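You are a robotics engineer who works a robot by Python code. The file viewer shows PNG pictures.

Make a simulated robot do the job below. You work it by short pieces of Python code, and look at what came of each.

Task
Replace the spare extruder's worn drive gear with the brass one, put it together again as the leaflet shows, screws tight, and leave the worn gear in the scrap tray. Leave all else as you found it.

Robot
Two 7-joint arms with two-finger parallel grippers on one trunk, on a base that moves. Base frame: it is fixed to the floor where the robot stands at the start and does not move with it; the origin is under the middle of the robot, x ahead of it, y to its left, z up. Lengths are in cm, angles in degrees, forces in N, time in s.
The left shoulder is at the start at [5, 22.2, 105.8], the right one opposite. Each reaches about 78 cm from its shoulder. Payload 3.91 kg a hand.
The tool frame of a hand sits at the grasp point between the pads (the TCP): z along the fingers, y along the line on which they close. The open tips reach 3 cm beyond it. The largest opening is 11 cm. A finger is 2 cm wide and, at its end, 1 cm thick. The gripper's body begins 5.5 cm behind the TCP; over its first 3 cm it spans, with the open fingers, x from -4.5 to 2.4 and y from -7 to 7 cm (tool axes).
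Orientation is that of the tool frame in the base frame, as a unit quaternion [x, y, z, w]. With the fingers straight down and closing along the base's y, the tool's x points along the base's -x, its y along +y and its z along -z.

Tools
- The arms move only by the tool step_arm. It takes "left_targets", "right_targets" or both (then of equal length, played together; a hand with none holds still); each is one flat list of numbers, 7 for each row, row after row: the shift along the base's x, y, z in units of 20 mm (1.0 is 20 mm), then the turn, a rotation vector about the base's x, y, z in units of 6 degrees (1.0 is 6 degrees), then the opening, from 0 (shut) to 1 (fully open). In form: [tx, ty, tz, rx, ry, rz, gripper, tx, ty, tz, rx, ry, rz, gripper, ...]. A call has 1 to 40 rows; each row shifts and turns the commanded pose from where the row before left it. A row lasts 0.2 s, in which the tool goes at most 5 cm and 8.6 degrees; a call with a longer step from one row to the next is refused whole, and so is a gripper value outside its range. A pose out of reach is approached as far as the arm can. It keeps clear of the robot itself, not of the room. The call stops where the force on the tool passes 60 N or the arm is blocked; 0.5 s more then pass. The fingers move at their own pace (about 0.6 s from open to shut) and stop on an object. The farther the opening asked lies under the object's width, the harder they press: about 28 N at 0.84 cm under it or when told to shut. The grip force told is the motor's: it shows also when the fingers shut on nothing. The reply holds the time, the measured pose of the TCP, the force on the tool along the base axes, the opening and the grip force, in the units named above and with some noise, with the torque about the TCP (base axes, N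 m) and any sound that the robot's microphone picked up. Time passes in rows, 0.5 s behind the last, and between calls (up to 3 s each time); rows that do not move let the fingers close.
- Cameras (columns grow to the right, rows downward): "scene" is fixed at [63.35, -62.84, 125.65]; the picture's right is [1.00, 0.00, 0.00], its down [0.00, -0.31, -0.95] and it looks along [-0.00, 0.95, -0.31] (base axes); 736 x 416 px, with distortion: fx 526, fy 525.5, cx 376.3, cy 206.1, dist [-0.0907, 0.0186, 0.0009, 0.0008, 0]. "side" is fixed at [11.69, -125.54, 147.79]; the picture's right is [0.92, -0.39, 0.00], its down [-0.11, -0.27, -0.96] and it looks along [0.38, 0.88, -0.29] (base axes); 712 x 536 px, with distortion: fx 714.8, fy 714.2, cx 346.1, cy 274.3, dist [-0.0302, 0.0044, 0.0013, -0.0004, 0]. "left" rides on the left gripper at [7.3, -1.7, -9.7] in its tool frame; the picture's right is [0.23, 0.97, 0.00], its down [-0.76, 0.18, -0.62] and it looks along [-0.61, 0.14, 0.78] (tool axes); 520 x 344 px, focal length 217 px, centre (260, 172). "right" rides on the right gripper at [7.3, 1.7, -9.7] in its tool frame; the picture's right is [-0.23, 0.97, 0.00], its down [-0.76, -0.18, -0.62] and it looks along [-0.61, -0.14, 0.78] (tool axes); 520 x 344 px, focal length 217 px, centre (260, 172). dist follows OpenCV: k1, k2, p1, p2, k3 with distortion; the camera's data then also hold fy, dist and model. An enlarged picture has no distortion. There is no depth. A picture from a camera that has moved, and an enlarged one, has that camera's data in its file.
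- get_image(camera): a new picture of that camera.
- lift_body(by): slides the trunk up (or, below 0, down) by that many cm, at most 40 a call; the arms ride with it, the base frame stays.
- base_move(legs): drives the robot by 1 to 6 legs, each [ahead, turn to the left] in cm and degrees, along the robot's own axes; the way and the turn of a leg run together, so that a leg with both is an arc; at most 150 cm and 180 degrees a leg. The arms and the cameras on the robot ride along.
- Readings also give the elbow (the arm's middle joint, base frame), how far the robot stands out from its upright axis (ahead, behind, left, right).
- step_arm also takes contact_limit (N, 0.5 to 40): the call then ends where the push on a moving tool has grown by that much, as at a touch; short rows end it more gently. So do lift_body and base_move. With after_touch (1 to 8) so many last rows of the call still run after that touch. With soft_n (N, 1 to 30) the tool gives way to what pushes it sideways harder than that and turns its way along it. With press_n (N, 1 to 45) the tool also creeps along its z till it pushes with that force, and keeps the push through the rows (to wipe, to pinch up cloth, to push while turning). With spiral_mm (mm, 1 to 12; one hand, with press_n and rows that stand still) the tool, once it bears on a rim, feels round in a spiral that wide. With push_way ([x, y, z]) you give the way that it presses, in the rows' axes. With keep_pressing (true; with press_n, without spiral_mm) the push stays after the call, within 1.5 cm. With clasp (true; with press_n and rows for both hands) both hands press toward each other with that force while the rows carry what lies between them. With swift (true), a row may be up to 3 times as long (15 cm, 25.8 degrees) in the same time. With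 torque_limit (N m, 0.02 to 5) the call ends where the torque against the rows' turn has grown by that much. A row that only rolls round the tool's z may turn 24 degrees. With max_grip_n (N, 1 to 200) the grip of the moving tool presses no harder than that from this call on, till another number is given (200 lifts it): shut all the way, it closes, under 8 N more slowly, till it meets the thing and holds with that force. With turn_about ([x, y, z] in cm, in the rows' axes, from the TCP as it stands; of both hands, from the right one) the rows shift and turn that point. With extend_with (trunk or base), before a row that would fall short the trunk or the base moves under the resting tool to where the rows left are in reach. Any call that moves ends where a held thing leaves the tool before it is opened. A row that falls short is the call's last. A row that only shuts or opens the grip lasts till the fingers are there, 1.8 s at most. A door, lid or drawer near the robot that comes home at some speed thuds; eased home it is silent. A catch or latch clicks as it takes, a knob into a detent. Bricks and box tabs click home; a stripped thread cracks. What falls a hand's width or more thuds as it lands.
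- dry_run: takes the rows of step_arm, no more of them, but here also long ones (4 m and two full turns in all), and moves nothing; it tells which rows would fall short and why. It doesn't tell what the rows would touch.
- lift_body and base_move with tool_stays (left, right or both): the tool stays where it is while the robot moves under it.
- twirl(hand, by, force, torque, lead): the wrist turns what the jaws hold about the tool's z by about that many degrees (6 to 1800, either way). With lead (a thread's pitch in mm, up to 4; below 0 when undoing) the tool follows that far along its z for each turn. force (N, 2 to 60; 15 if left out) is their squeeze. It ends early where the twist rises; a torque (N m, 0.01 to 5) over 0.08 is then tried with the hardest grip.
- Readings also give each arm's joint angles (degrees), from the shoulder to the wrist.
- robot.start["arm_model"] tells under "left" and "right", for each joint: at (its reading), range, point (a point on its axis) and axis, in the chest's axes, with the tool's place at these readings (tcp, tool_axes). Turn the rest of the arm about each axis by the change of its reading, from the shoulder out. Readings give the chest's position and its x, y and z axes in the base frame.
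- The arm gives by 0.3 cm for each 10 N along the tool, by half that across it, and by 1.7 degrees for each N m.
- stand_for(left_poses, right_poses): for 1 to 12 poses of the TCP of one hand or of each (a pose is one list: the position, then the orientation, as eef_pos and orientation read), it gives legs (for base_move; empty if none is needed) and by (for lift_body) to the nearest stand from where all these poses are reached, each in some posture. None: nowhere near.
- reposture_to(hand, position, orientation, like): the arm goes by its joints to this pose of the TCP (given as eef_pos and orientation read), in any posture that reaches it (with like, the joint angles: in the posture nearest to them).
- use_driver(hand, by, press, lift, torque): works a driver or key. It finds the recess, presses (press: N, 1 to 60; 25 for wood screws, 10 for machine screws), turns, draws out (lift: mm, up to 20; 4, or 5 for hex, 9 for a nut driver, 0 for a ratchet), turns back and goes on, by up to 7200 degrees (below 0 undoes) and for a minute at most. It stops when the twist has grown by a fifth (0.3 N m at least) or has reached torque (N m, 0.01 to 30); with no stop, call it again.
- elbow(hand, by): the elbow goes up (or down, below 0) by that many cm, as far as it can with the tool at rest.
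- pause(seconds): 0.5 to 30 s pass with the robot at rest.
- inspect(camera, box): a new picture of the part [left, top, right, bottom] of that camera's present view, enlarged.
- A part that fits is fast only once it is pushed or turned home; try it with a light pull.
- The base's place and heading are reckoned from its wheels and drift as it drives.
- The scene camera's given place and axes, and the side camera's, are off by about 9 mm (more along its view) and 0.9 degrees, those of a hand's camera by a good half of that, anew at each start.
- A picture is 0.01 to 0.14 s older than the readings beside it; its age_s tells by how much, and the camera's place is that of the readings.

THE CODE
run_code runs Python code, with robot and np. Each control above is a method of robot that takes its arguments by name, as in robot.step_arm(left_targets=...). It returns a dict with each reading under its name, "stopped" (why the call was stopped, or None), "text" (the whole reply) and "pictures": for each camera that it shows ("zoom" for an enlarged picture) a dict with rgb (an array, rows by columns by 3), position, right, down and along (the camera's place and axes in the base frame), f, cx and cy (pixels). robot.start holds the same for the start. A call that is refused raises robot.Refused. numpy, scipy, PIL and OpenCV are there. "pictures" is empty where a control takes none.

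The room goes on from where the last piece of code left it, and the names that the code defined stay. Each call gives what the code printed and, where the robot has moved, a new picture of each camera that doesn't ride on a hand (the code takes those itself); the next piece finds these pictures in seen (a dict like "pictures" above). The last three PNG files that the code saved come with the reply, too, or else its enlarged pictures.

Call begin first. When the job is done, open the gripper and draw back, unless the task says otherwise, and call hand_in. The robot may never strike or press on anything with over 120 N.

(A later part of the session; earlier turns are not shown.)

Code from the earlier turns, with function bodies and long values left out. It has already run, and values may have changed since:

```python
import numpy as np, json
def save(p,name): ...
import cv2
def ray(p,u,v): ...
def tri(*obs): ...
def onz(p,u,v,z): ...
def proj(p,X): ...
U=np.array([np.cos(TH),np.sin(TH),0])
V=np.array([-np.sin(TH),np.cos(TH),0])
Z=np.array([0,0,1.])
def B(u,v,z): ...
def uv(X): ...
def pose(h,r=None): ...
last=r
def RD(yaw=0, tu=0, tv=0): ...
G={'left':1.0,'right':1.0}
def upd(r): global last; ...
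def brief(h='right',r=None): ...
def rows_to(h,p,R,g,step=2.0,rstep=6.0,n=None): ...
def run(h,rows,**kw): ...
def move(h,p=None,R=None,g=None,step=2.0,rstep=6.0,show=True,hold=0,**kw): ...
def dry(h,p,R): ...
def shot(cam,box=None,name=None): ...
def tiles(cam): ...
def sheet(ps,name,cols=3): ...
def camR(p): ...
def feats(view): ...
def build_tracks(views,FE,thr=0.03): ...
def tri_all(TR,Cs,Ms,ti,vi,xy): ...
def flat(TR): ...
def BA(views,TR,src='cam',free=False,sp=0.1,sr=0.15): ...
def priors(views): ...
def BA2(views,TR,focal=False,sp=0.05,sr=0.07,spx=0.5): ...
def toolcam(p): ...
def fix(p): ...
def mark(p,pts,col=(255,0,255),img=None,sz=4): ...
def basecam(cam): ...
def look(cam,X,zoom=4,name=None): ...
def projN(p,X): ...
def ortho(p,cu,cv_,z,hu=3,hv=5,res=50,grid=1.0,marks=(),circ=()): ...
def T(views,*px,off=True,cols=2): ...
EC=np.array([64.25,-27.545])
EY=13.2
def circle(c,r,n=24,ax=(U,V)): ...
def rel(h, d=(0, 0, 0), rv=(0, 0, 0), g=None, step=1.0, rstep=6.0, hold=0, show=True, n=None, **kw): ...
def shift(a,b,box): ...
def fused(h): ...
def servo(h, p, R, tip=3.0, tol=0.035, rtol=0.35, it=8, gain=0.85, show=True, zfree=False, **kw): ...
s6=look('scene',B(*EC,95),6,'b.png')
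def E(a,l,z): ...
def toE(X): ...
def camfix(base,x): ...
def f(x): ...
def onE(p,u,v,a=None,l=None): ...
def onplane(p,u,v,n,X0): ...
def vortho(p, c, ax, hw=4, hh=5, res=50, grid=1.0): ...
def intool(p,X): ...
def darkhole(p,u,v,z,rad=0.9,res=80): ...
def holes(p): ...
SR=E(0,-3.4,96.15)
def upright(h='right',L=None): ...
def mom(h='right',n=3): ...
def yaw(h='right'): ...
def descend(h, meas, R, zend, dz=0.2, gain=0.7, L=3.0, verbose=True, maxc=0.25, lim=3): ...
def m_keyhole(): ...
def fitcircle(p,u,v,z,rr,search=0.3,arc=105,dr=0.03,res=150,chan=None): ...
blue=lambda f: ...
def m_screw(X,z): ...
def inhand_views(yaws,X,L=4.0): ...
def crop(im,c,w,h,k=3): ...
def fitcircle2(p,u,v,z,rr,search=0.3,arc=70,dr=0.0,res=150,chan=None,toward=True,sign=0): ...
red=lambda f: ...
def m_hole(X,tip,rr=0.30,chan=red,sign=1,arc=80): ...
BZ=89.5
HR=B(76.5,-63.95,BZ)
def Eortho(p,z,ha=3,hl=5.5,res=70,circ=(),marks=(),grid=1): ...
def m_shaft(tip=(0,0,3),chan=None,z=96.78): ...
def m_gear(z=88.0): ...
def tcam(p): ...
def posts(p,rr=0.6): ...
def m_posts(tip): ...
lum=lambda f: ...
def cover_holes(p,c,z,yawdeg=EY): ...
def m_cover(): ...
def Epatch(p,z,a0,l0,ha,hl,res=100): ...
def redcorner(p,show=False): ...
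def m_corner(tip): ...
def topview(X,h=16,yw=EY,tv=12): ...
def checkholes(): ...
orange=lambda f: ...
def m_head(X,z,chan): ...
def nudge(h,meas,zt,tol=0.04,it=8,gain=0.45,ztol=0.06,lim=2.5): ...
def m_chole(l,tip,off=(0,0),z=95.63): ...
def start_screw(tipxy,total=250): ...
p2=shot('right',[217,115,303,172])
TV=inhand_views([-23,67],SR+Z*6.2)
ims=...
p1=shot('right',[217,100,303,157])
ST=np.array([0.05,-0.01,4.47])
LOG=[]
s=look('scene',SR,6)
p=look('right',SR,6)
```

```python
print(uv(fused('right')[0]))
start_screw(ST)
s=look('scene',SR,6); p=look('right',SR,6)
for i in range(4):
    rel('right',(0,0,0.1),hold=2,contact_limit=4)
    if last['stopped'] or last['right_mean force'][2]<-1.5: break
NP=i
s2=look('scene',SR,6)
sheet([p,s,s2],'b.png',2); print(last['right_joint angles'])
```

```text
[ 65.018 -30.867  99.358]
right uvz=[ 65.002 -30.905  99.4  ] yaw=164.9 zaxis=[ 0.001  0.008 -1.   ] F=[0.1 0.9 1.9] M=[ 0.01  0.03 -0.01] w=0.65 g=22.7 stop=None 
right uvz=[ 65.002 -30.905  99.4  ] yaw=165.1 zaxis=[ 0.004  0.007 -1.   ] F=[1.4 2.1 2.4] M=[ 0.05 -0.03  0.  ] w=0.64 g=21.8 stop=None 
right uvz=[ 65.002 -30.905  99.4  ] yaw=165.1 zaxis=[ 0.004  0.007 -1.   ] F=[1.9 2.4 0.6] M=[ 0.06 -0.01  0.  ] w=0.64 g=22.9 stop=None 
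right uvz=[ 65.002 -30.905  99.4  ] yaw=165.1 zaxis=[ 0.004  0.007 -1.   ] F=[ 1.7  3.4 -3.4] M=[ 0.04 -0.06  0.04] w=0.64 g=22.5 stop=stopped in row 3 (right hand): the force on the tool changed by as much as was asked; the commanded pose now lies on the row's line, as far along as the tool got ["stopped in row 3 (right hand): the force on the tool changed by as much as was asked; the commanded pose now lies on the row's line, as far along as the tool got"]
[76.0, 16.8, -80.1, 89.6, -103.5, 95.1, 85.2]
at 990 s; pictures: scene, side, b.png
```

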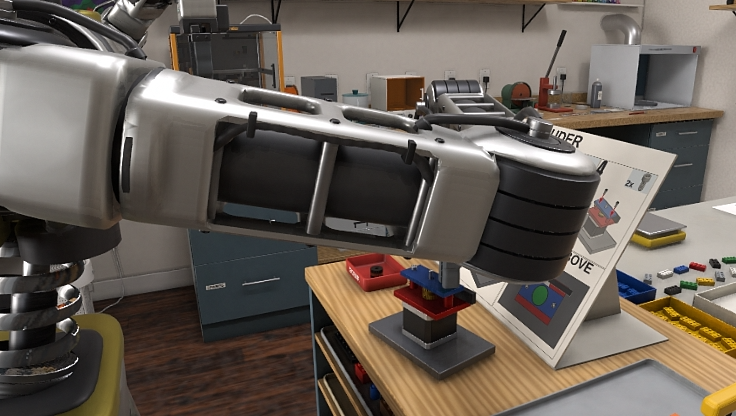

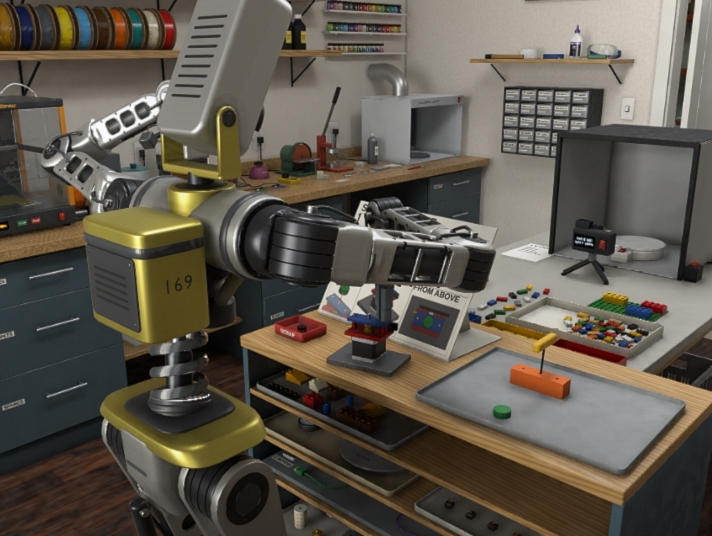

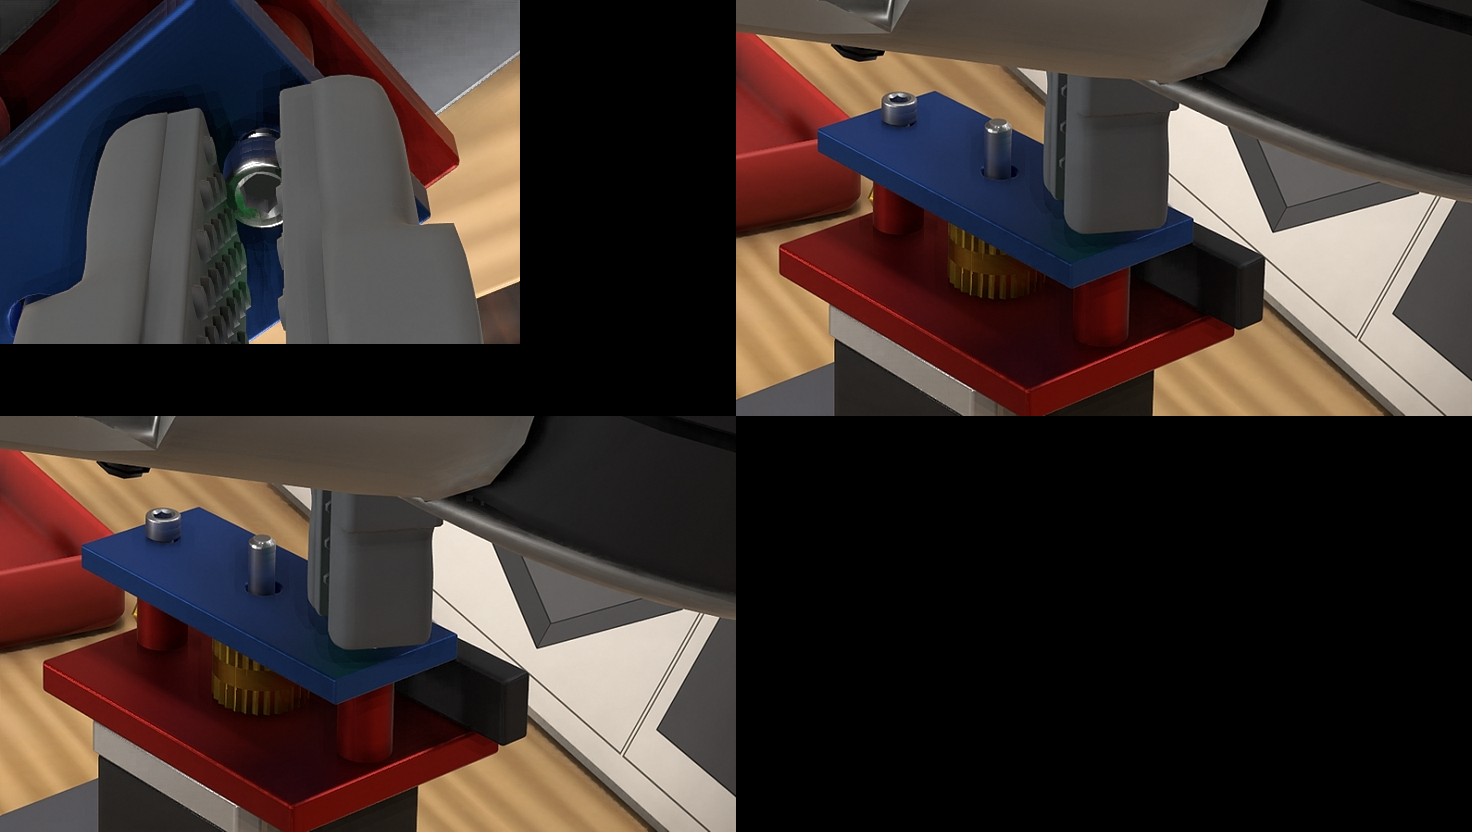

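```python
rel('right',(0,0,-0.1),show=False)
rel('right',g=0.18,hold=3)
rel('right',(0,0,1.5),step=0.5,show=False)
r=upd(robot.elbow(hand='right',by=9)); print(uv(r['right_elbow']))
rel('right',rv=(0,0,180),rstep=8,show=False)
move('right',SR+Z*4.1,RD(EY),hold=1)
LOG=[]
e,p=descend('right',m_head(SR,96.42,blue),RD(EY),99.15,gain=0.5,dz=0.2)
ok,p=nudge('right',m_head(SR,96.42,blue),99.10,tol=0.05,it=4)
s0=look('scene',SR,6)
r=upd(robot.twirl(hand='right',by=900,force=15,lead=0.8)); brief()
s1=look('scene',SR,6); p1=look('right',SR,5)
sheet([s0,s1,LOG[-1],p1],'a.png',2)
```

```text
right uvz=[ 64.919 -30.87   99.21 ] yaw=165.3 zaxis=[ 0.004  0.007 -1.   ] F=[ 0.1 -0.1  0.4] M=[ 0.02 -0.01 -0.01] w=1.94 g=0.0 stop=None 
[ 54.22  -57.073 125.29 ]
right uvz=[ 64.957 -30.908 100.25 ] yaw=13.3 zaxis=[ 0.004  0.002 -1.   ] F=[-0.1  0.1  0. ] M=[-0.01  0.02  0.04] w=1.94 g=0.0 stop=None 
 z=100.19 err=[-0.062  0.146] tilt=[-0.14  0.21 -0.1 ]
 z=99.94 err=[-0.007 -0.008] tilt=[-0.12  0.22  0.03]
 z=99.79 err=[0.008 0.006] tilt=[-0.18  0.23 -0.  ]
 z=99.52 err=[-0.015 -0.008] tilt=[-0.12  0.21  0.04]
 z=99.30 err=[ 0.004 -0.01 ] tilt=[-0.11  0.17 -0.  ]
 z=99.22 err=[ 0.017 -0.08 ] tilt=[-0.07  0.2   0.  ]
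 z=99.22 err=[ 0.033 -0.066] tilt=[-0.07  0.19  0.  ]
 z=99.03 err=[-0.019 -0.053] tilt=[-0.08  0.2   0.04]
  z=99.03 err tool xy=[ 0.03  -0.048]
  z=99.00 err tool xy=[0.057 0.083]
  z=99.07 err tool xy=[ 0.007 -0.051]
right uvz=[ 64.978 -30.96   98.85 ] yaw=-167.4 zaxis=[-0.007  0.013 -1.   ] F=[-0.2  0.1 -0.1] M=[ 0.    0.01 -0.01] w=1.5 g=0.1 stop=None ['fingers rolled: 900.0', 'strokes: 6']
at 1051 s; pictures: scene, side, a.png
```

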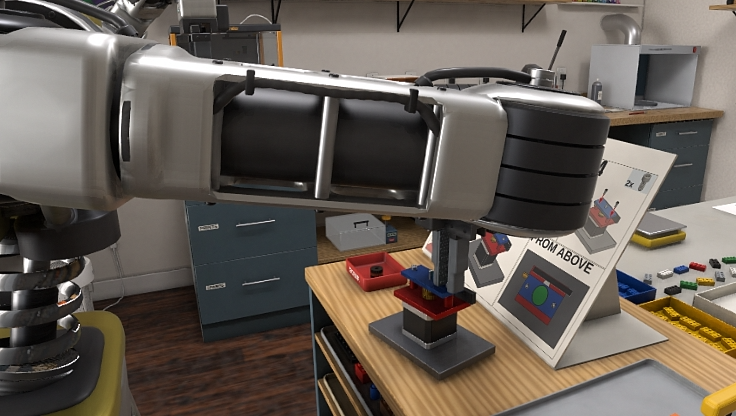

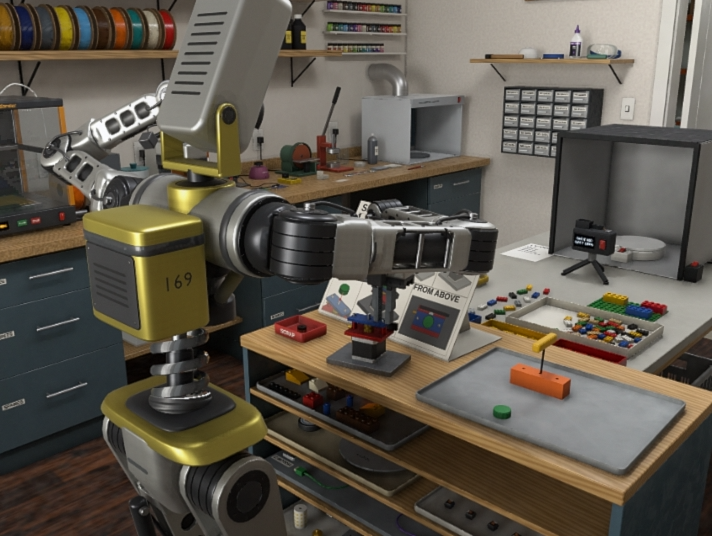

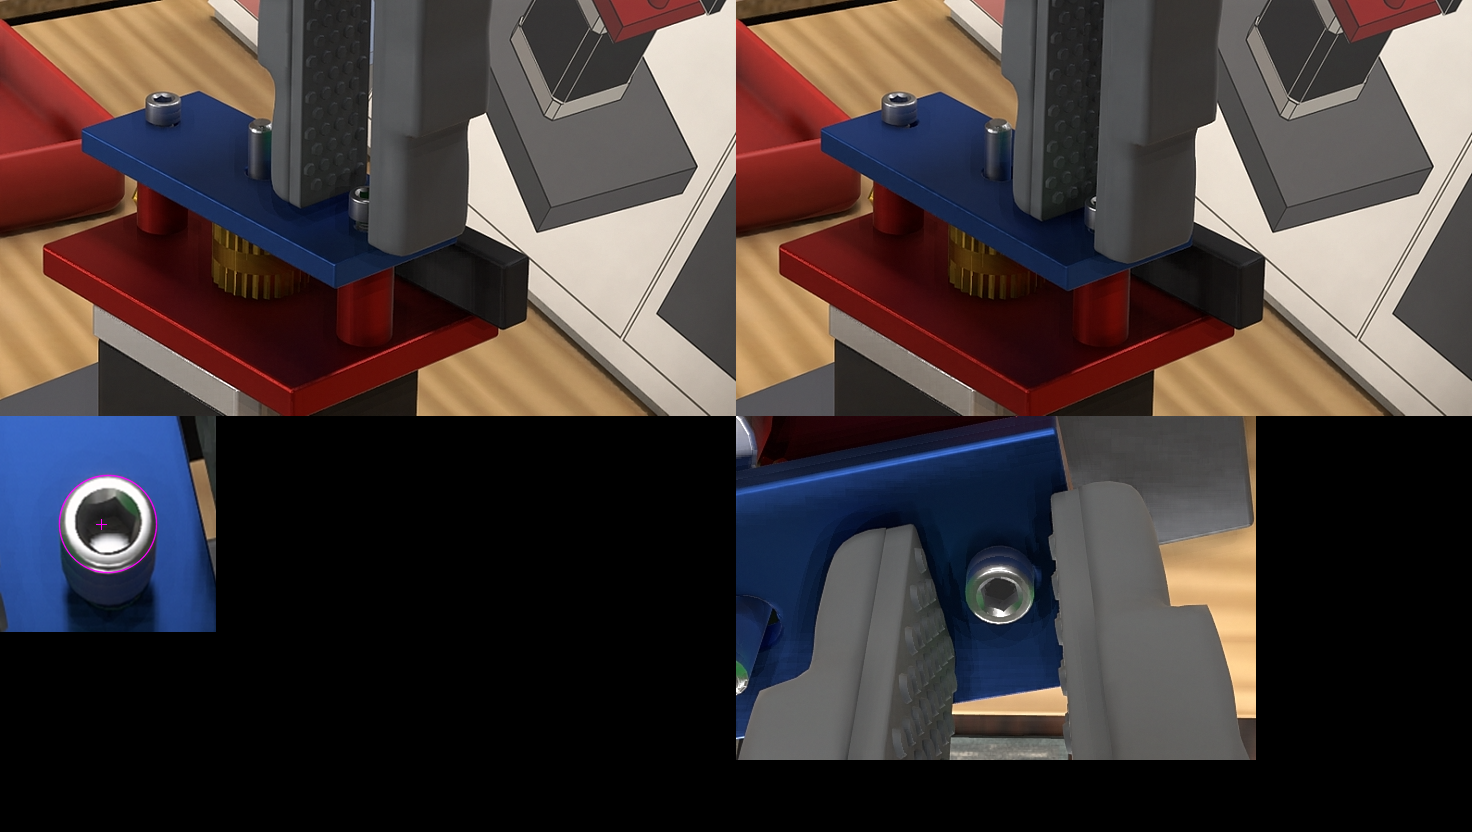

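```python
G['right']=0.17
rel('right',(0,0,4.5),step=0.8,show=False)
rel('right',rv=(0,0,150),rstep=8,show=False)
t,R=topview(E(0,0,95.5),h=17.5)
move('right',t,R,hold=2,show=False)
p=look('right',E(0,0,95.5),3); s=look('scene',B(*EC,95),6)
def blend(a,b):
    ga=np.asarray(a['rgb']).astype(float).mean(-1);gb=np.asarray(b['rgb']).astype(float).mean(-1)
    return np.clip(np.stack([ga,gb,gb],-1)*1.6,0,255).astype(np.uint8)
sheet([crop(s6['rgb'],(395,220),420,240,2)[:,:780],crop(s['rgb'],(395,220),420,240,2)[:,:780],crop(blend(s6,s),(395,220),420,240,2)[:,:780],Eortho(p,95.68,res=70)],'a.png',2)
```

```text
at 1058 s; pictures: scene, side, a.png
```

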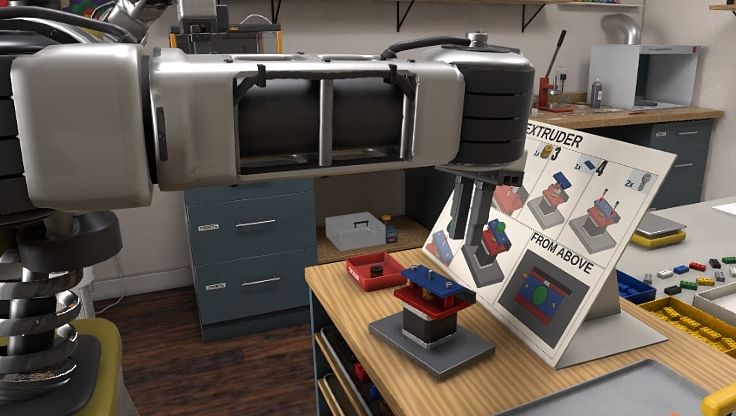

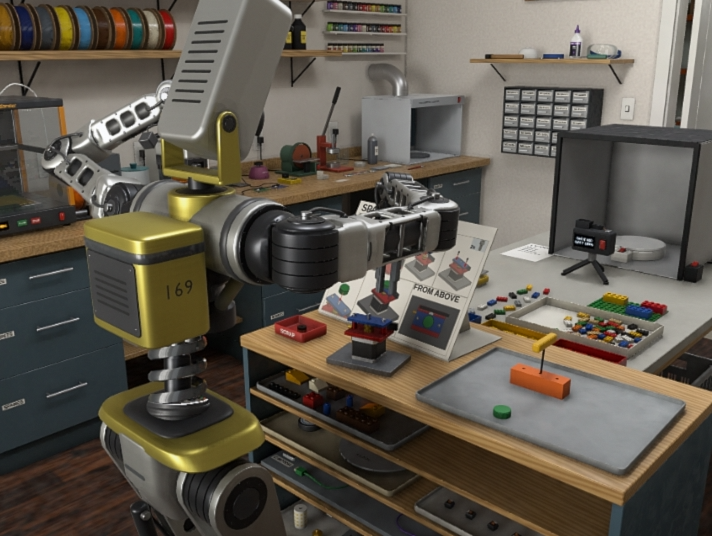

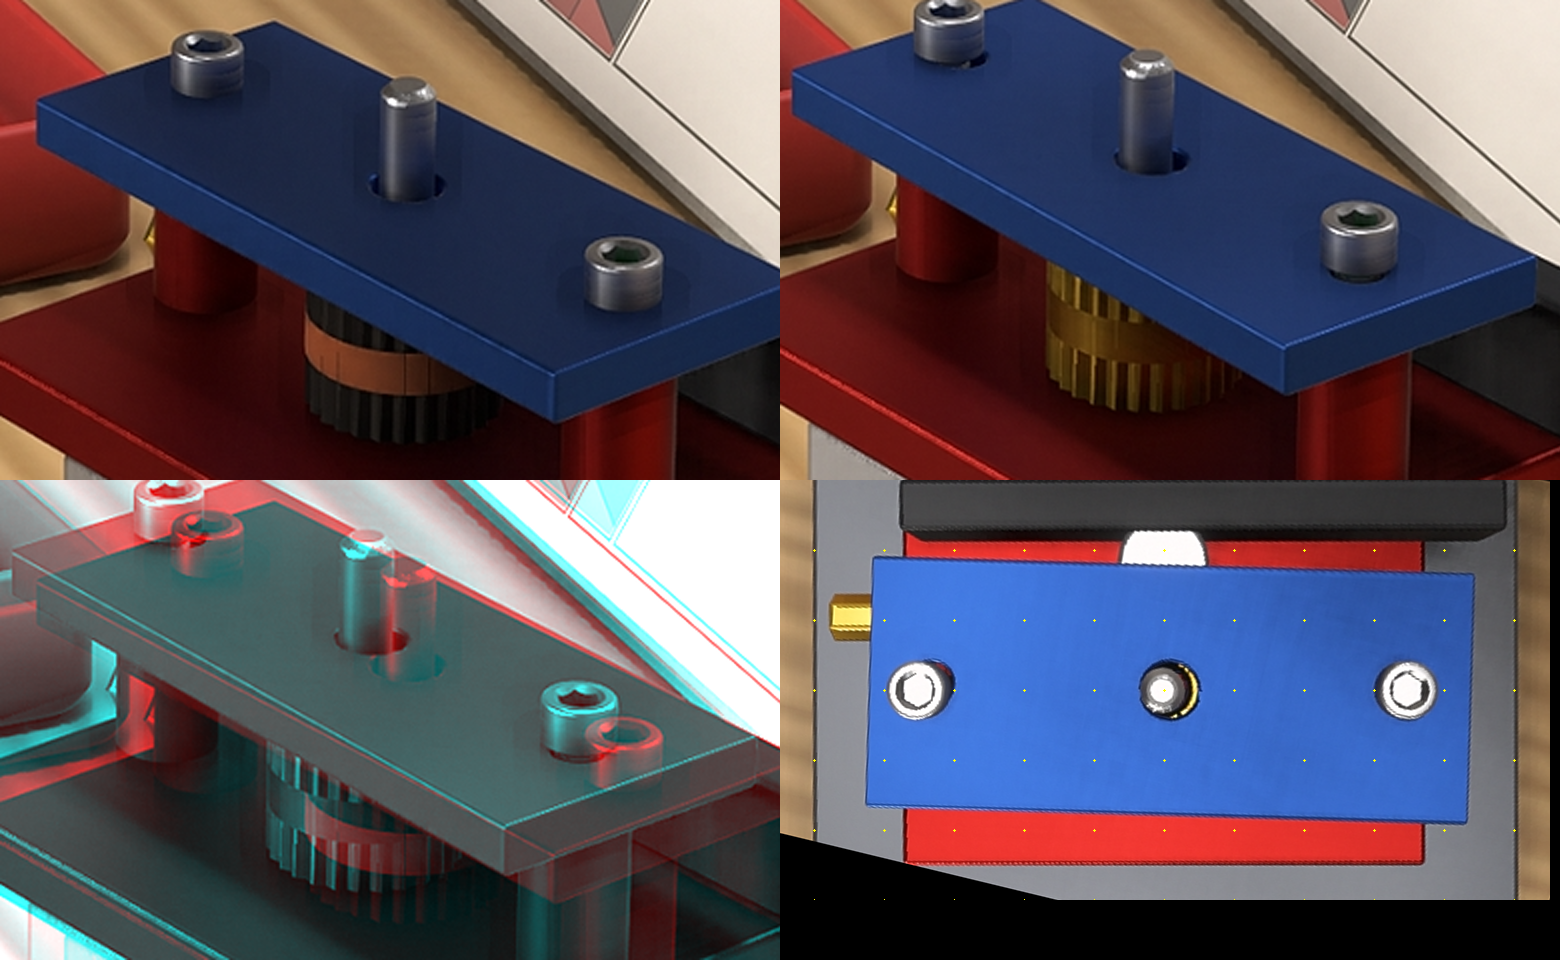

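```python
def towarp(new,old):
    k=old['f']/new['f']; M=np.array([[k,0,old['cx']-.5-k*(new['cx']-.5)],[0,k,old['cy']-.5-k*(new['cy']-.5)]])
    q=dict(old); q['rgb']=cv2.warpAffine(np.asarray(new['rgb']).astype(np.uint8),M,old['rgb'].shape[1::-1],flags=cv2.INTER_CUBIC); return q
move('right',E(0,0,103),RD(EY-45),g=0.42,show=False,max_grip_n=200)
move('right',E(0,0,101),RD(EY-90),hold=1,show=False)
LOG=[]
e,p=descend('right',m_shaft(),RD(EY-90),98.4,gain=0.5,dz=0.3,verbose=False); print(uv(e))
ok,p=nudge('right',m_shaft(),98.35,tol=0.04,it=5); brief()
rel('right',g=0.0,hold=5,max_grip_n=10)
def cover_state(name='a.png'):
    s=towarp(look('scene',B(*EC,95)+np.array([-0.4,0,0.3]),6),s6); p=fix(shot('right',[160,50,360,182]))
    out=[shift(s6,s,b) for b in((195,140,235,185),(440,272,485,318),(555,228,595,270))]
    print('corner shifts px',np.array(out).round(1).tolist())
    sheet([crop(blend(s6,s),(395,220),420,240,2),Eortho(p,95.68,res=70)],name,1)
    return out
cover_state()
```

```text
[ 0.059 -0.058  1.348]
  z=98.43 err tool xy=[-0.07   0.044]
  z=98.30 err tool xy=[0.065 0.036]
  z=98.52 err tool xy=[-0.055  0.101]
  z=98.34 err tool xy=[-0.022 -0.044]
right uvz=[ 64.282 -27.482  98.29 ] yaw=-76.7 zaxis=[-0.    -0.006 -1.   ] F=[-0.2  0.1  0.9] M=[-0.01 -0.01 -0.02] w=4.6 g=0.0 stop=None 
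right uvz=[ 64.264 -27.474  98.28 ] yaw=-76.7 zaxis=[-0.    -0.003 -1.   ] F=[0.  0.1 0.1] M=[0.03 0.01 0.  ] w=3.57 g=7.4 stop=None 
corner shifts px [[3.2, 0.9, 0.8], [-174.7, -69.2, 0.8], [4.0, 0.9, 1.0]]
at 1072 s; pictures: scene, side, a.png
```

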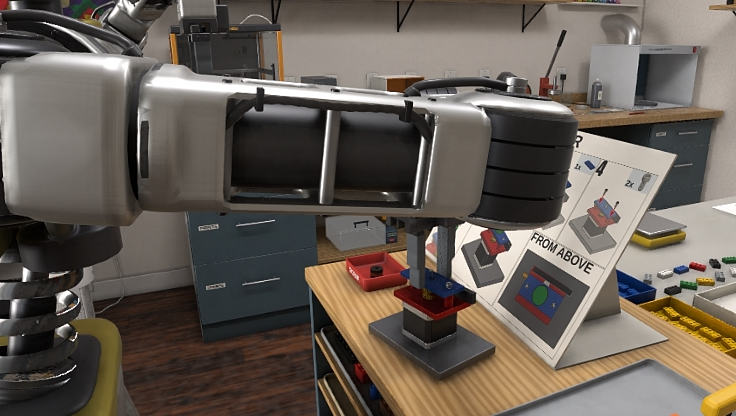

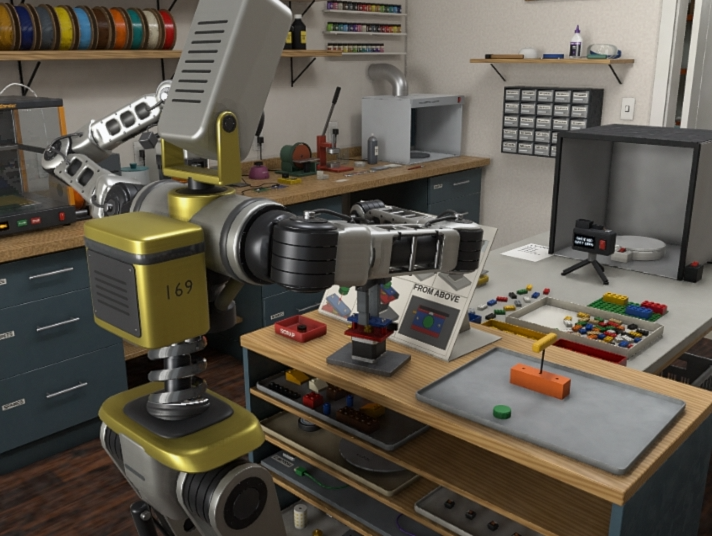

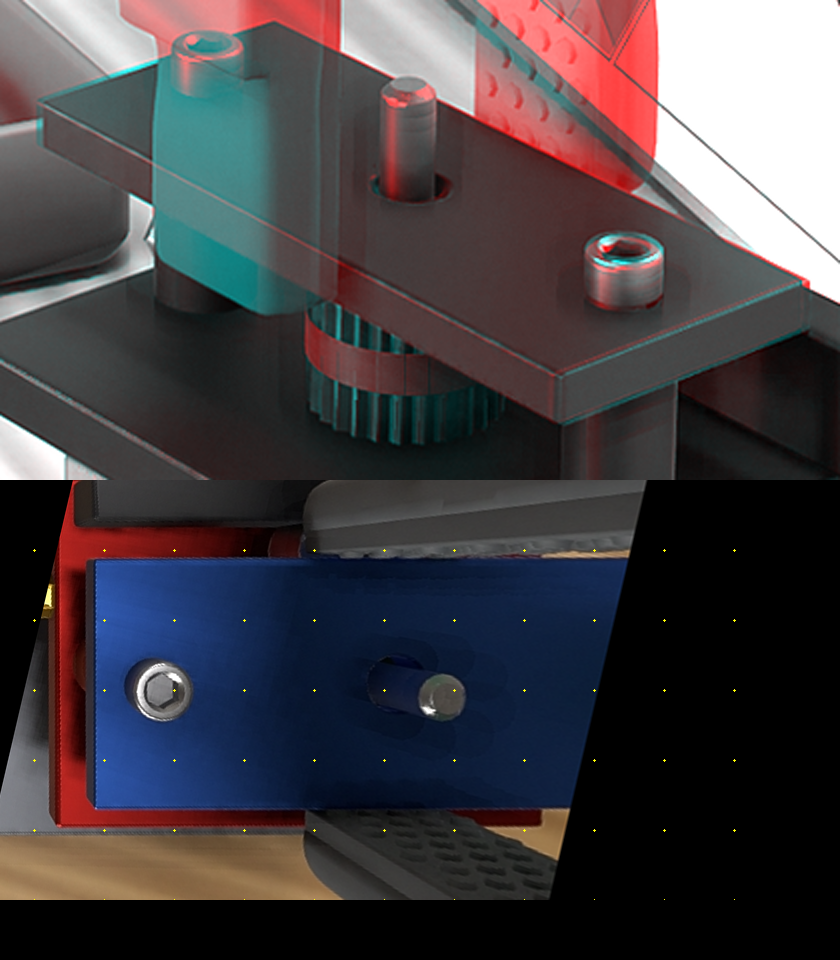

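```python
def cover_off():
    s=towarp(look('scene',B(*EC,95)+np.array([-0.4,0,0.3]),6),s6); o=[]
    for b in((195,140,235,185),(555,228,595,270)):
        l,t,r_,b_=b; sub=lambda p:{'rgb':np.asarray(p['rgb'])[t-12:b_+12,l-12:r_+12]}
        o.append(shift(sub(s6),sub(s),(12,12,12+r_-l,12+b_-t))[:2])
    m=np.mean(o,0); return np.array([m[0]/46.,-m[1]/19.,0]),np.array(o)
for i in range(10):
    d,o=cover_off(); print(i,d.round(3),o.round(1).tolist(),uv(last['right_force']).round(1),last['right_eef_pos'][2])
    if np.linalg.norm(d)<0.04: break
    st=-d*0.5; n=np.linalg.norm(st)
    if n>0.04: st*=0.04/n
    run('right',[list(st/2)+[0,0,0,0.0],[0]*6+[0.0]],contact_limit=4)
```

```text
0 [ 0.078 -0.048  0.   ] [[3.2, 0.9], [4.0, 0.9]] [ 0.2 -0.1  0. ] 98.28
1 [ 0.078 -0.048  0.   ] [[3.2, 0.9], [4.0, 0.9]] [0.5 0.1 0.2] 98.28
2 [ 0.078 -0.049  0.   ] [[3.2, 0.9], [4.0, 0.9]] [ 0.1 -0.1 -0.7] 98.28
3 [ 0.077 -0.049  0.   ] [[3.2, 0.9], [4.0, 0.9]] [ 0.4  0.  -0.5] 98.28
4 [0.068 0.032 0.   ] [[3.5, -0.5], [2.8, -0.7]] [ 0.6 -0.1  0.7] 98.37
5 [0.008 0.051 0.   ] [[0.5, -0.8], [0.2, -1.2]] [ 0.9 -0.5  2.3] 98.3
6 [-0.019 -0.02   0.   ] [[-0.9, 0.8], [-0.9, -0.0]] [0.7 0.3 0.2] 98.27
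at 1076 s; pictures: scene, side, 1321_zoom.png, 1323_zoom.png, 1325_zoom.png
```

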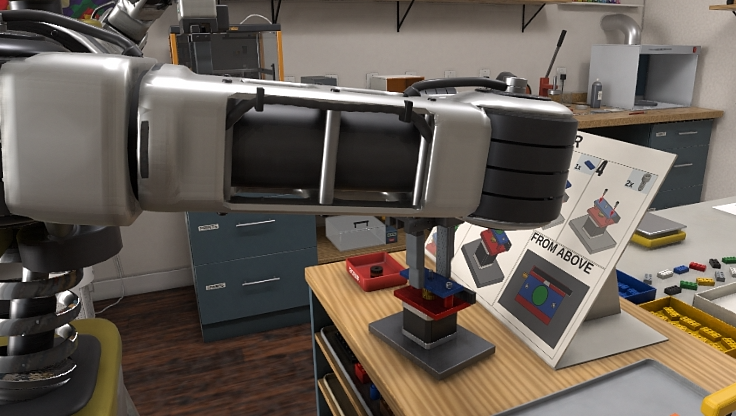

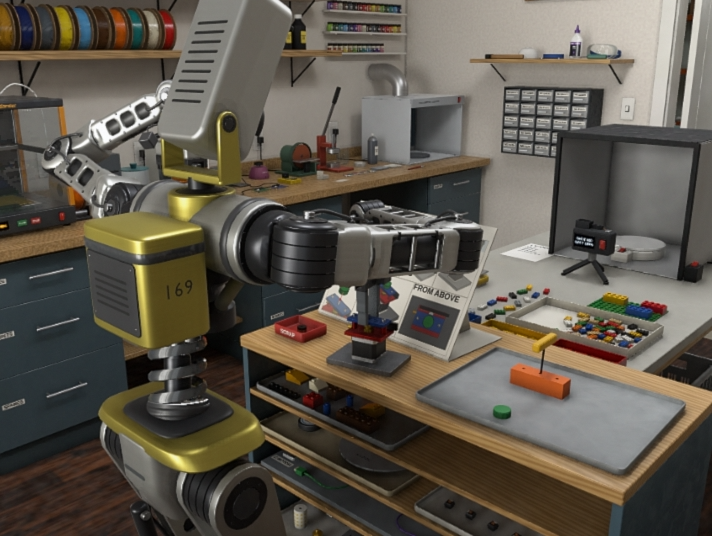

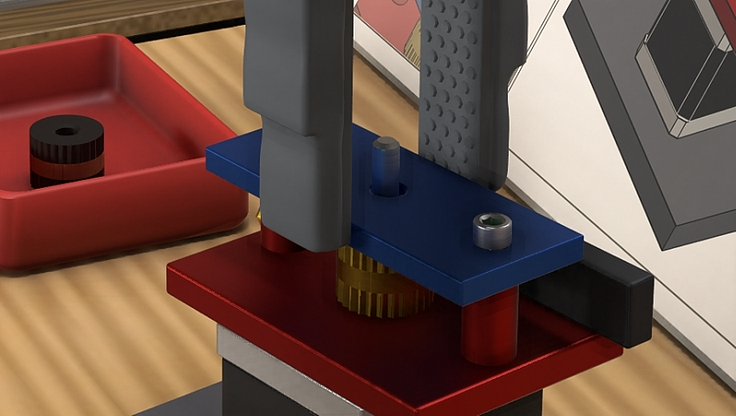

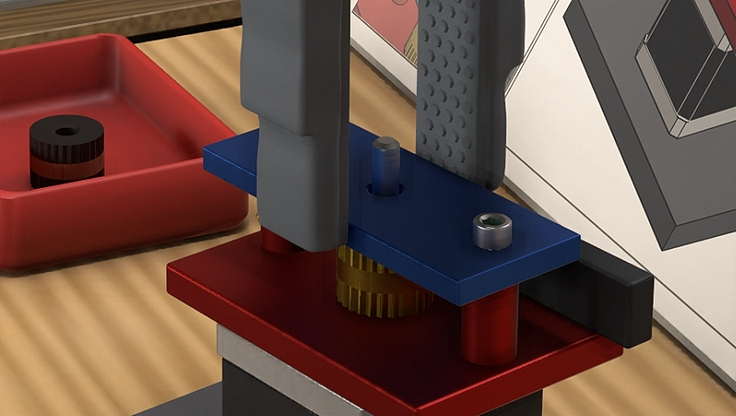

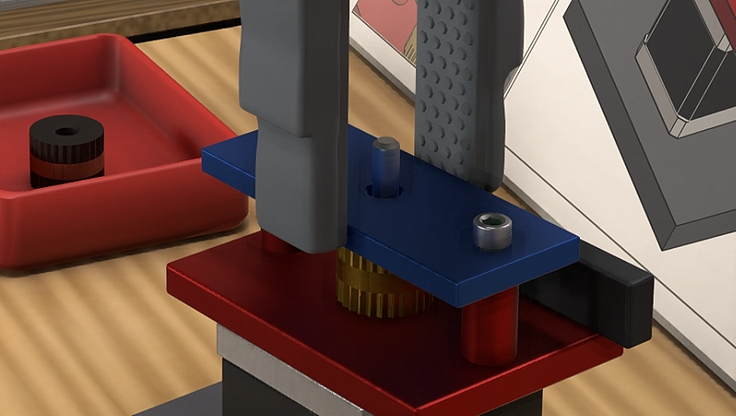

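```python
rel('right',g=0.42,hold=3)
print(cover_off())
rel('right',(0,0,5),step=0.8,show=False,max_grip_n=200)
print(cover_off())
move('right',B(68,-45,108),RD(-60),g=1.0,show=False)
move('right',B(72,-55,108),RD(-70),show=False)
K2=[]
for (u,v,z,yw,tu,tv) in [(75,-57,104,-90,-20,0),(72,-60.5,104,0,0,-25)]:
    d=dry('right',B(u,v,z),RD(yw,tu,tv))
    if not d.startswith('every'): print(d); continue
    move('right',B(u,v,z),RD(yw,tu,tv),hold=2)
    K2.append(look('right',B(76.4,-60.6,93.5),3))
s=look('side',B(76.4,-60.6,92),6)
sheet(K2+[vortho(K2[0],B(76.3,-60.7,93),U,5,5,34),vortho(K2[1],B(76.3,-60.55,93),-V,5,5,34)],'a.png',2); save(s,'b.png')
```

```text
right uvz=[ 64.203 -27.513  98.43 ] yaw=-76.7 zaxis=[-0.002 -0.004 -1.   ] F=[ 0.  -0.3  0.2] M=[-0.01  0.    0.02] w=4.58 g=0.1 stop=None 
(array([ 0.032, -0.049,  0.   ]), array([[1.089, 0.861],
       [1.819, 0.985]]))
(array([ 0.031, -0.049,  0.   ]), array([[1.066, 0.857],
       [1.814, 0.988]]))
right uvz=[ 74.978 -56.976 103.72 ] yaw=-90.0 zaxis=[ 0.001 -0.344 -0.939] F=[ 0.1 -0.2 -0.2] M=[ 0.01  0.02 -0.04] w=10.98 g=0.1 stop=None 
right uvz=[ 71.978 -60.537 104.07 ] yaw=-0.3 zaxis=[ 0.424 -0.004 -0.906] F=[0.1 0.4 0.3] M=[-0.01  0.02 -0.02] w=10.98 g=0.0 stop=None
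at 1088 s; pictures: scene, side, a.png, b.png
```

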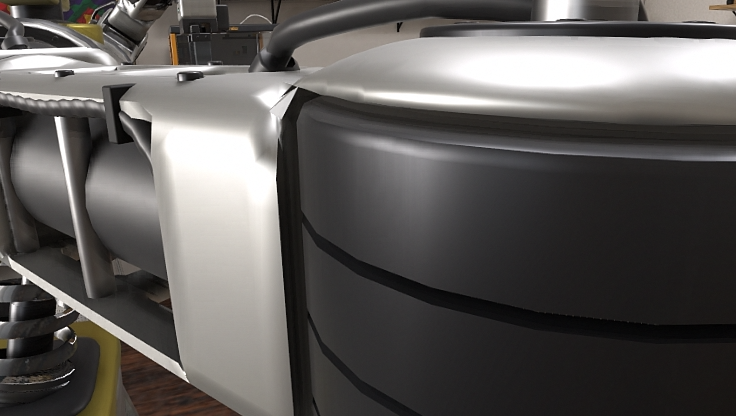

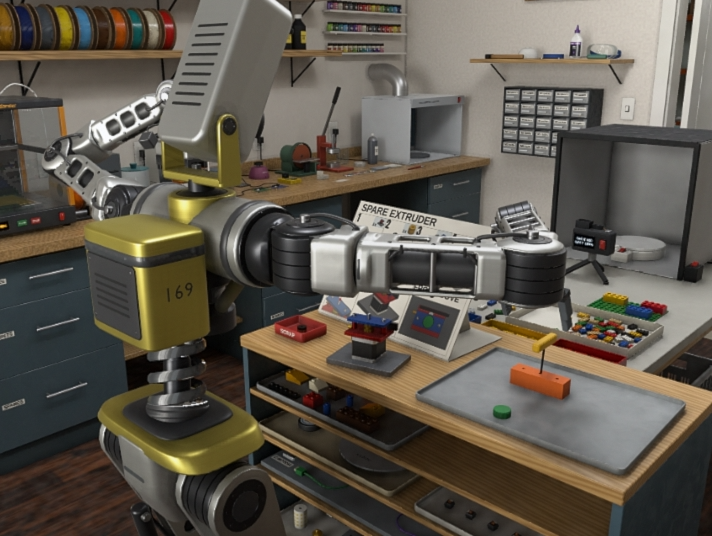

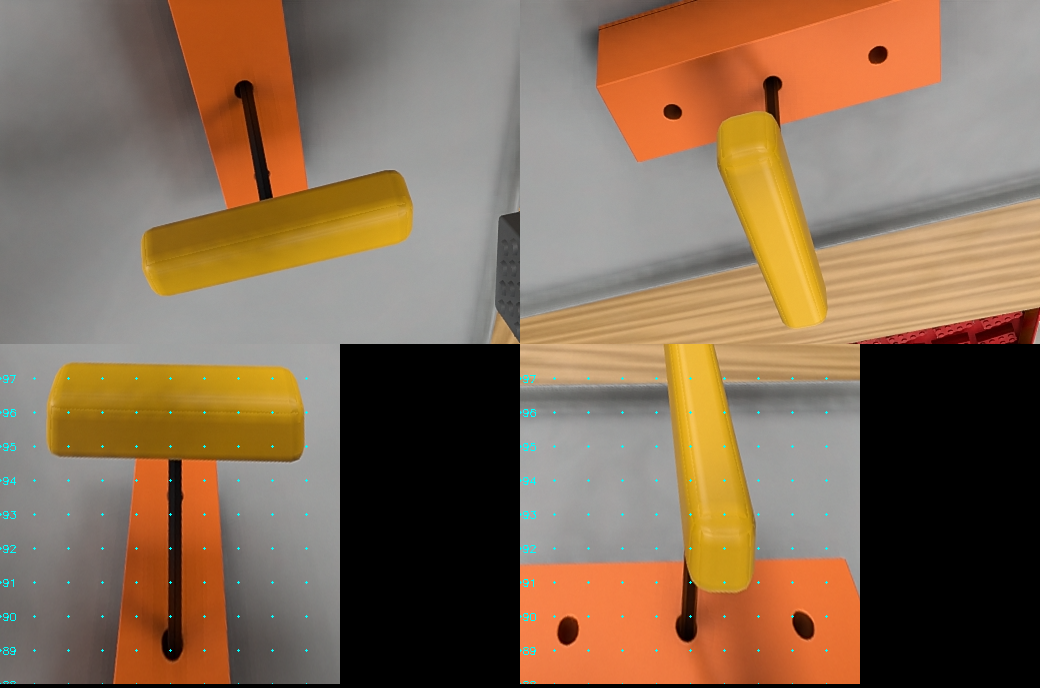

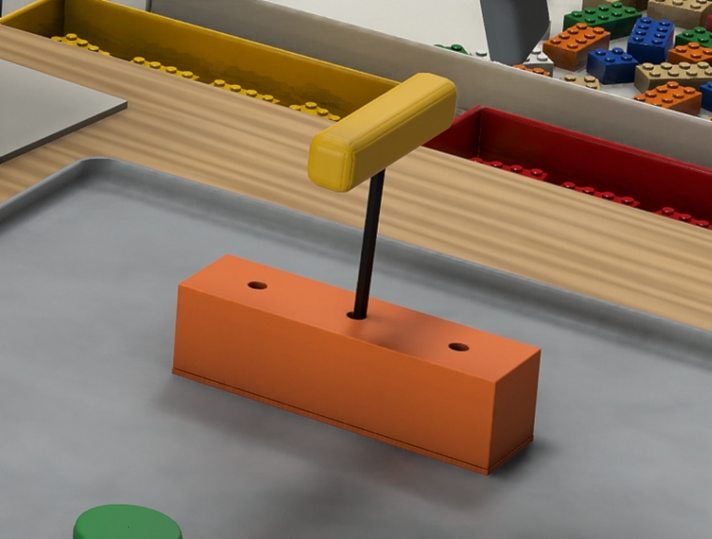

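```python
RK=RD(3,3,0.6); zk=RK.apply([0,0,1])
KH=B(76.45,-60.5,BZ)
move('right',KH-zk*13,RK,g=0.33,hold=1)
servo('right',KH-zk*11.8,RK,tol=0.1,it=3,gain=0.6)
p=look('right',KH-zk*4,2.4)
def holes(p):
    l,dl=darkhole(p,76.35,-57.0,BZ); r_,dr=darkhole(p,76.5,-64.0,BZ); return l,r_,dl,dr
l,r_,dl,dr=holes(p); m=(l+r_)/2; print(l,r_,dl,dr,np.linalg.norm(l-r_),m,intool(p,B(*m,BZ)))
q=tcam(p); zt=intool(p,B(76.5,-60.9,96.6))[2]
sheet([p,ortho(q,0,0,-zt,4.5,3,60,marks=[(0,0),(3,0),(-3,0)])],'a.png',2)
```

```text
right uvz=[ 76.567 -61.192 102.54 ] yaw=3.4 zaxis=[-0.014  0.057 -0.998] F=[0.3 0.3 0.1] M=[0.05 0.01 0.  ] w=3.68 g=0.1 stop=None 
servo 3 it: err uvz [-0.046  0.12  -0.112] ang 0.23
right uvz=[ 76.654 -61.141 101.36 ] yaw=2.9 zaxis=[-0.013  0.055 -0.998] F=[ 0.4 -0.2 -0.6] M=[-0.02 -0.01 -0.03] w=3.68 g=0.0 stop=None 
[ 76.316 -57.032] [ 76.443 -64.047] 0.5987457802060022 0.5945779321021532 7.016334104033613 [ 76.38  -60.539] [ 0.103  0.059 11.917]
at 1092 s; pictures: scene, side, a.png
```

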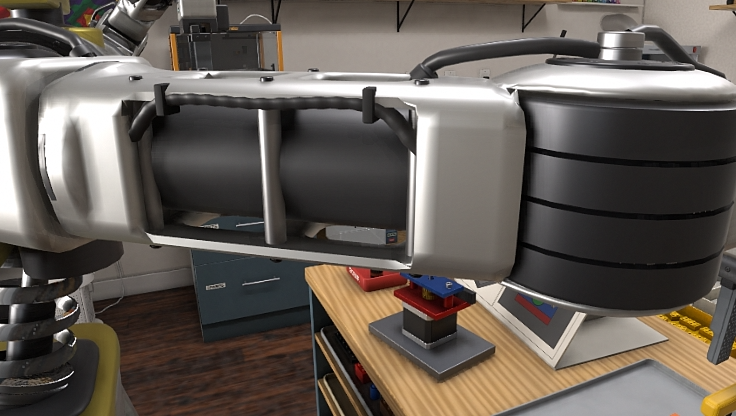

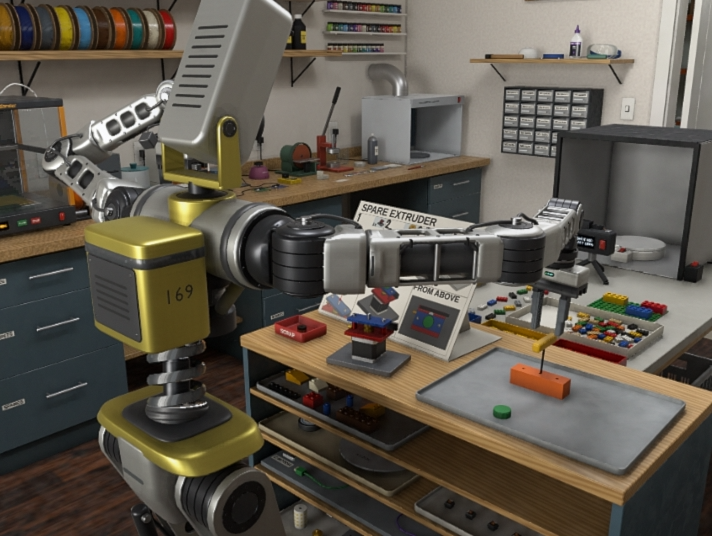

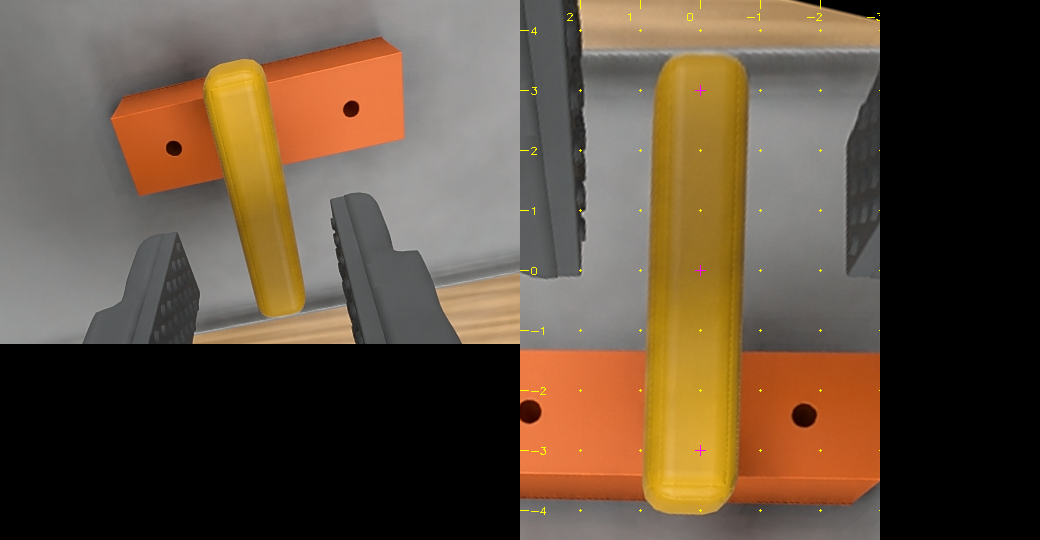

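```python
RK=RD(1.5,3,0.6); zk=RK.apply([0,0,1])
KH=B(m[0]+0.03,m[1]-0.07,BZ)
move('right',KH-zk*7.6,RK,step=1,contact_limit=6,max_grip_n=200)
def m_key():
    p=look('right',KH,2.5); l,r_,dl,dr=holes(p); m=(l+r_)/2; X=B(m[0]+0.03,m[1]-0.07,BZ)
    z=p['R2'].apply([0,0,1]); tp=p['tcp2']+z*(BZ-p['tcp2'][2])/z[2]
    return X-tp,p
e,p=descend('right',m_key,RK,95.85,gain=0.5,dz=0.25,L=6.3)
ok,p=nudge('right',m_key,95.8,tol=0.05,it=4,ztol=0.15)
rel('right',g=0.0,hold=4)
rel('right',uv(-zk*2.0),step=0.4,contact_limit=8)
rel('right',uv(-zk*3.0),step=0.6,contact_limit=8)
s=look('side',B(76.4,-60.6,94),6)
sheet([p,s],'a.png',2)
```

```text
right uvz=[ 76.234 -61.029  97.24 ] yaw=1.8 zaxis=[-0.003  0.049 -0.999] F=[ 0.2 -0.5 -0.1] M=[ 0.04 -0.01 -0.01] w=3.68 g=0.1 stop=None 
 z=97.20 err=[0.153 0.153] tilt=[ 0.1   0.45 -0.3 ]
 z=96.82 err=[0.13  0.107] tilt=[-0.14  0.1   0.22]
 z=96.44 err=[0.003 0.068] tilt=[-0.11 -0.01  0.23]
 z=96.28 err=[-0.03   0.095] tilt=[-0.06  0.07  0.19]
 z=96.12 err=[ 0.046 -0.024] tilt=[-0.13  0.07  0.23]
 z=95.73 err=[0.024 0.   ] tilt=[-0.08  0.04  0.25]
  z=95.73 err tool xy=[-0.024 -0.   ]
right uvz=[ 76.293 -60.891  95.76 ] yaw=1.3 zaxis=[-0.008  0.054 -0.998] F=[-0.2  0.  -0.2] M=[-0.02 -0.03 -0.01] w=1.53 g=28.3 stop=None 
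right uvz=[ 76.443 -60.998  97.94 ] yaw=1.2 zaxis=[-0.011  0.057 -0.998] F=[-0.8  0.5 -0.6] M=[0.07 0.04 0.03] w=1.53 g=28.5 stop=None 
right uvz=[ 76.495 -61.183 100.85 ] yaw=1.3 zaxis=[-0.008  0.052 -0.999] F=[-1.5 -0.   0.7] M=[ 0.01 -0.    0.  ] w=1.53 g=27.9 stop=None
at 1101 s; pictures: scene, side, a.png
```

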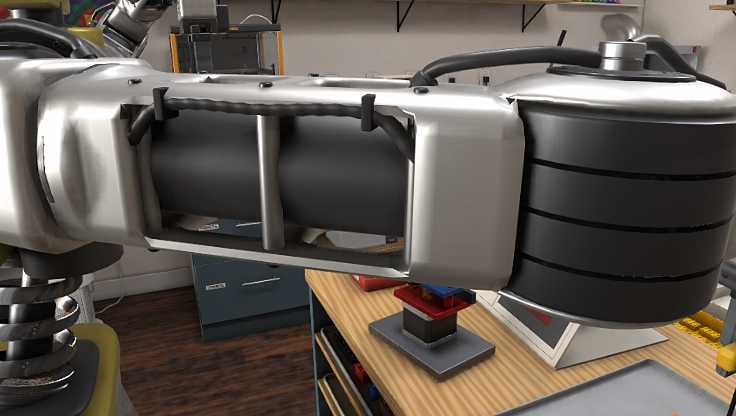

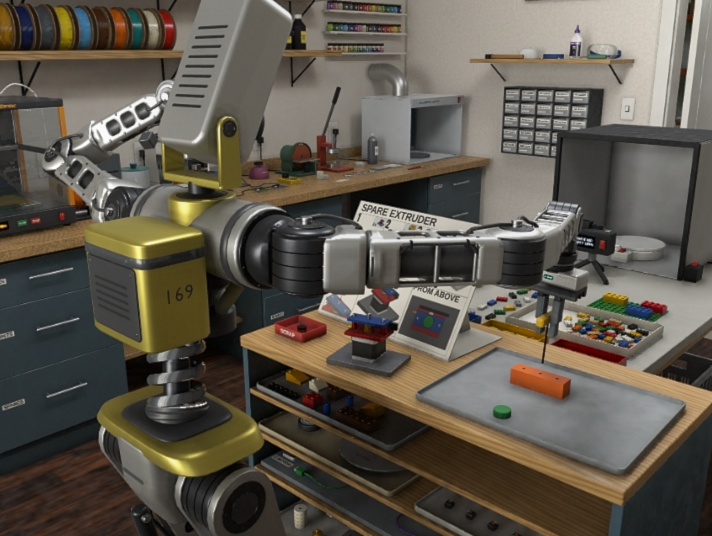

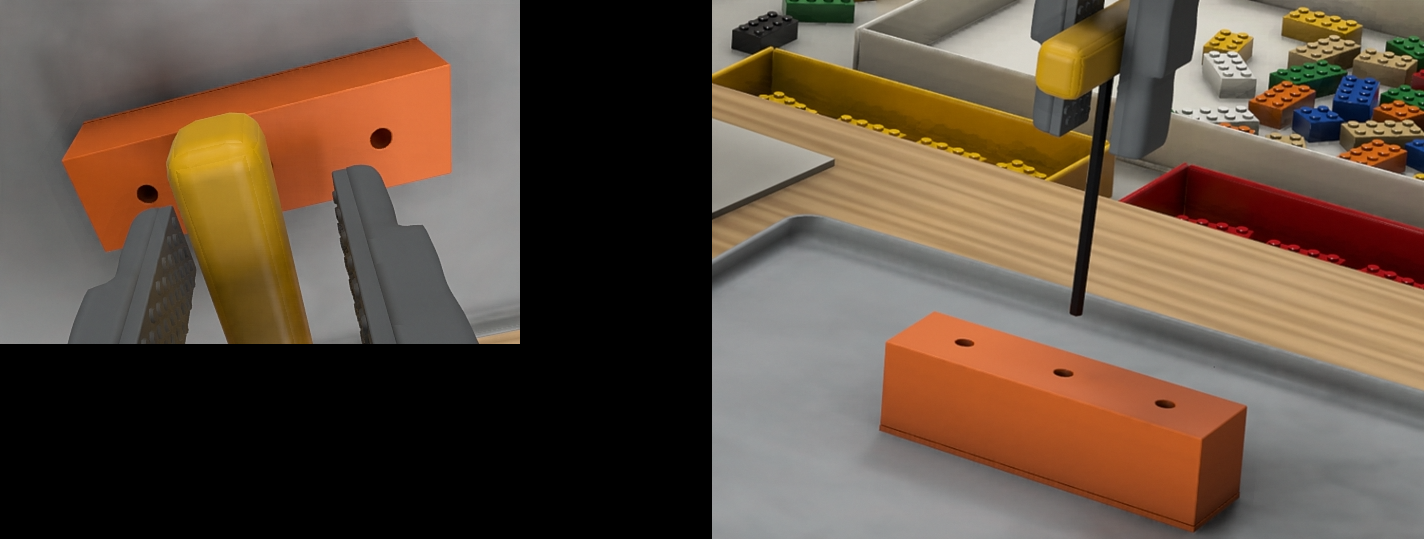

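```python
move('right',B(76,-59,110),RD(0),show=False)
move('right',SR+Z*13.5,RD(0),show=False)
TV=[]
for yw in(-23,-113,-203,-113):
    move('right',SR+Z*11.2,RD(yw),hold=2,show=False)
    t,R=fused('right'); s=look('scene',SR+Z*4,6); s['hand']=(t,R); TV.append(s)
move('right',SR+Z*11.2,RD(-45),hold=2)
sheet([crop(mark(s,[s['hand'][0]+s['hand'][1].apply([0,0,z]) for z in(3,5,7,9.25)]+[SR],sz=3),(368,208),190,410,2) for s in TV],'a.png',4)
```

```text
right uvz=[ 65.135 -30.951 107.36 ] yaw=-45.0 zaxis=[ 0.001 -0.006 -1.   ] F=[-0.6  0.2 -0.3] M=[ 0.01 -0.05  0.  ] w=1.53 g=28.0 stop=None
at 1121 s; pictures: scene, side, a.png
```

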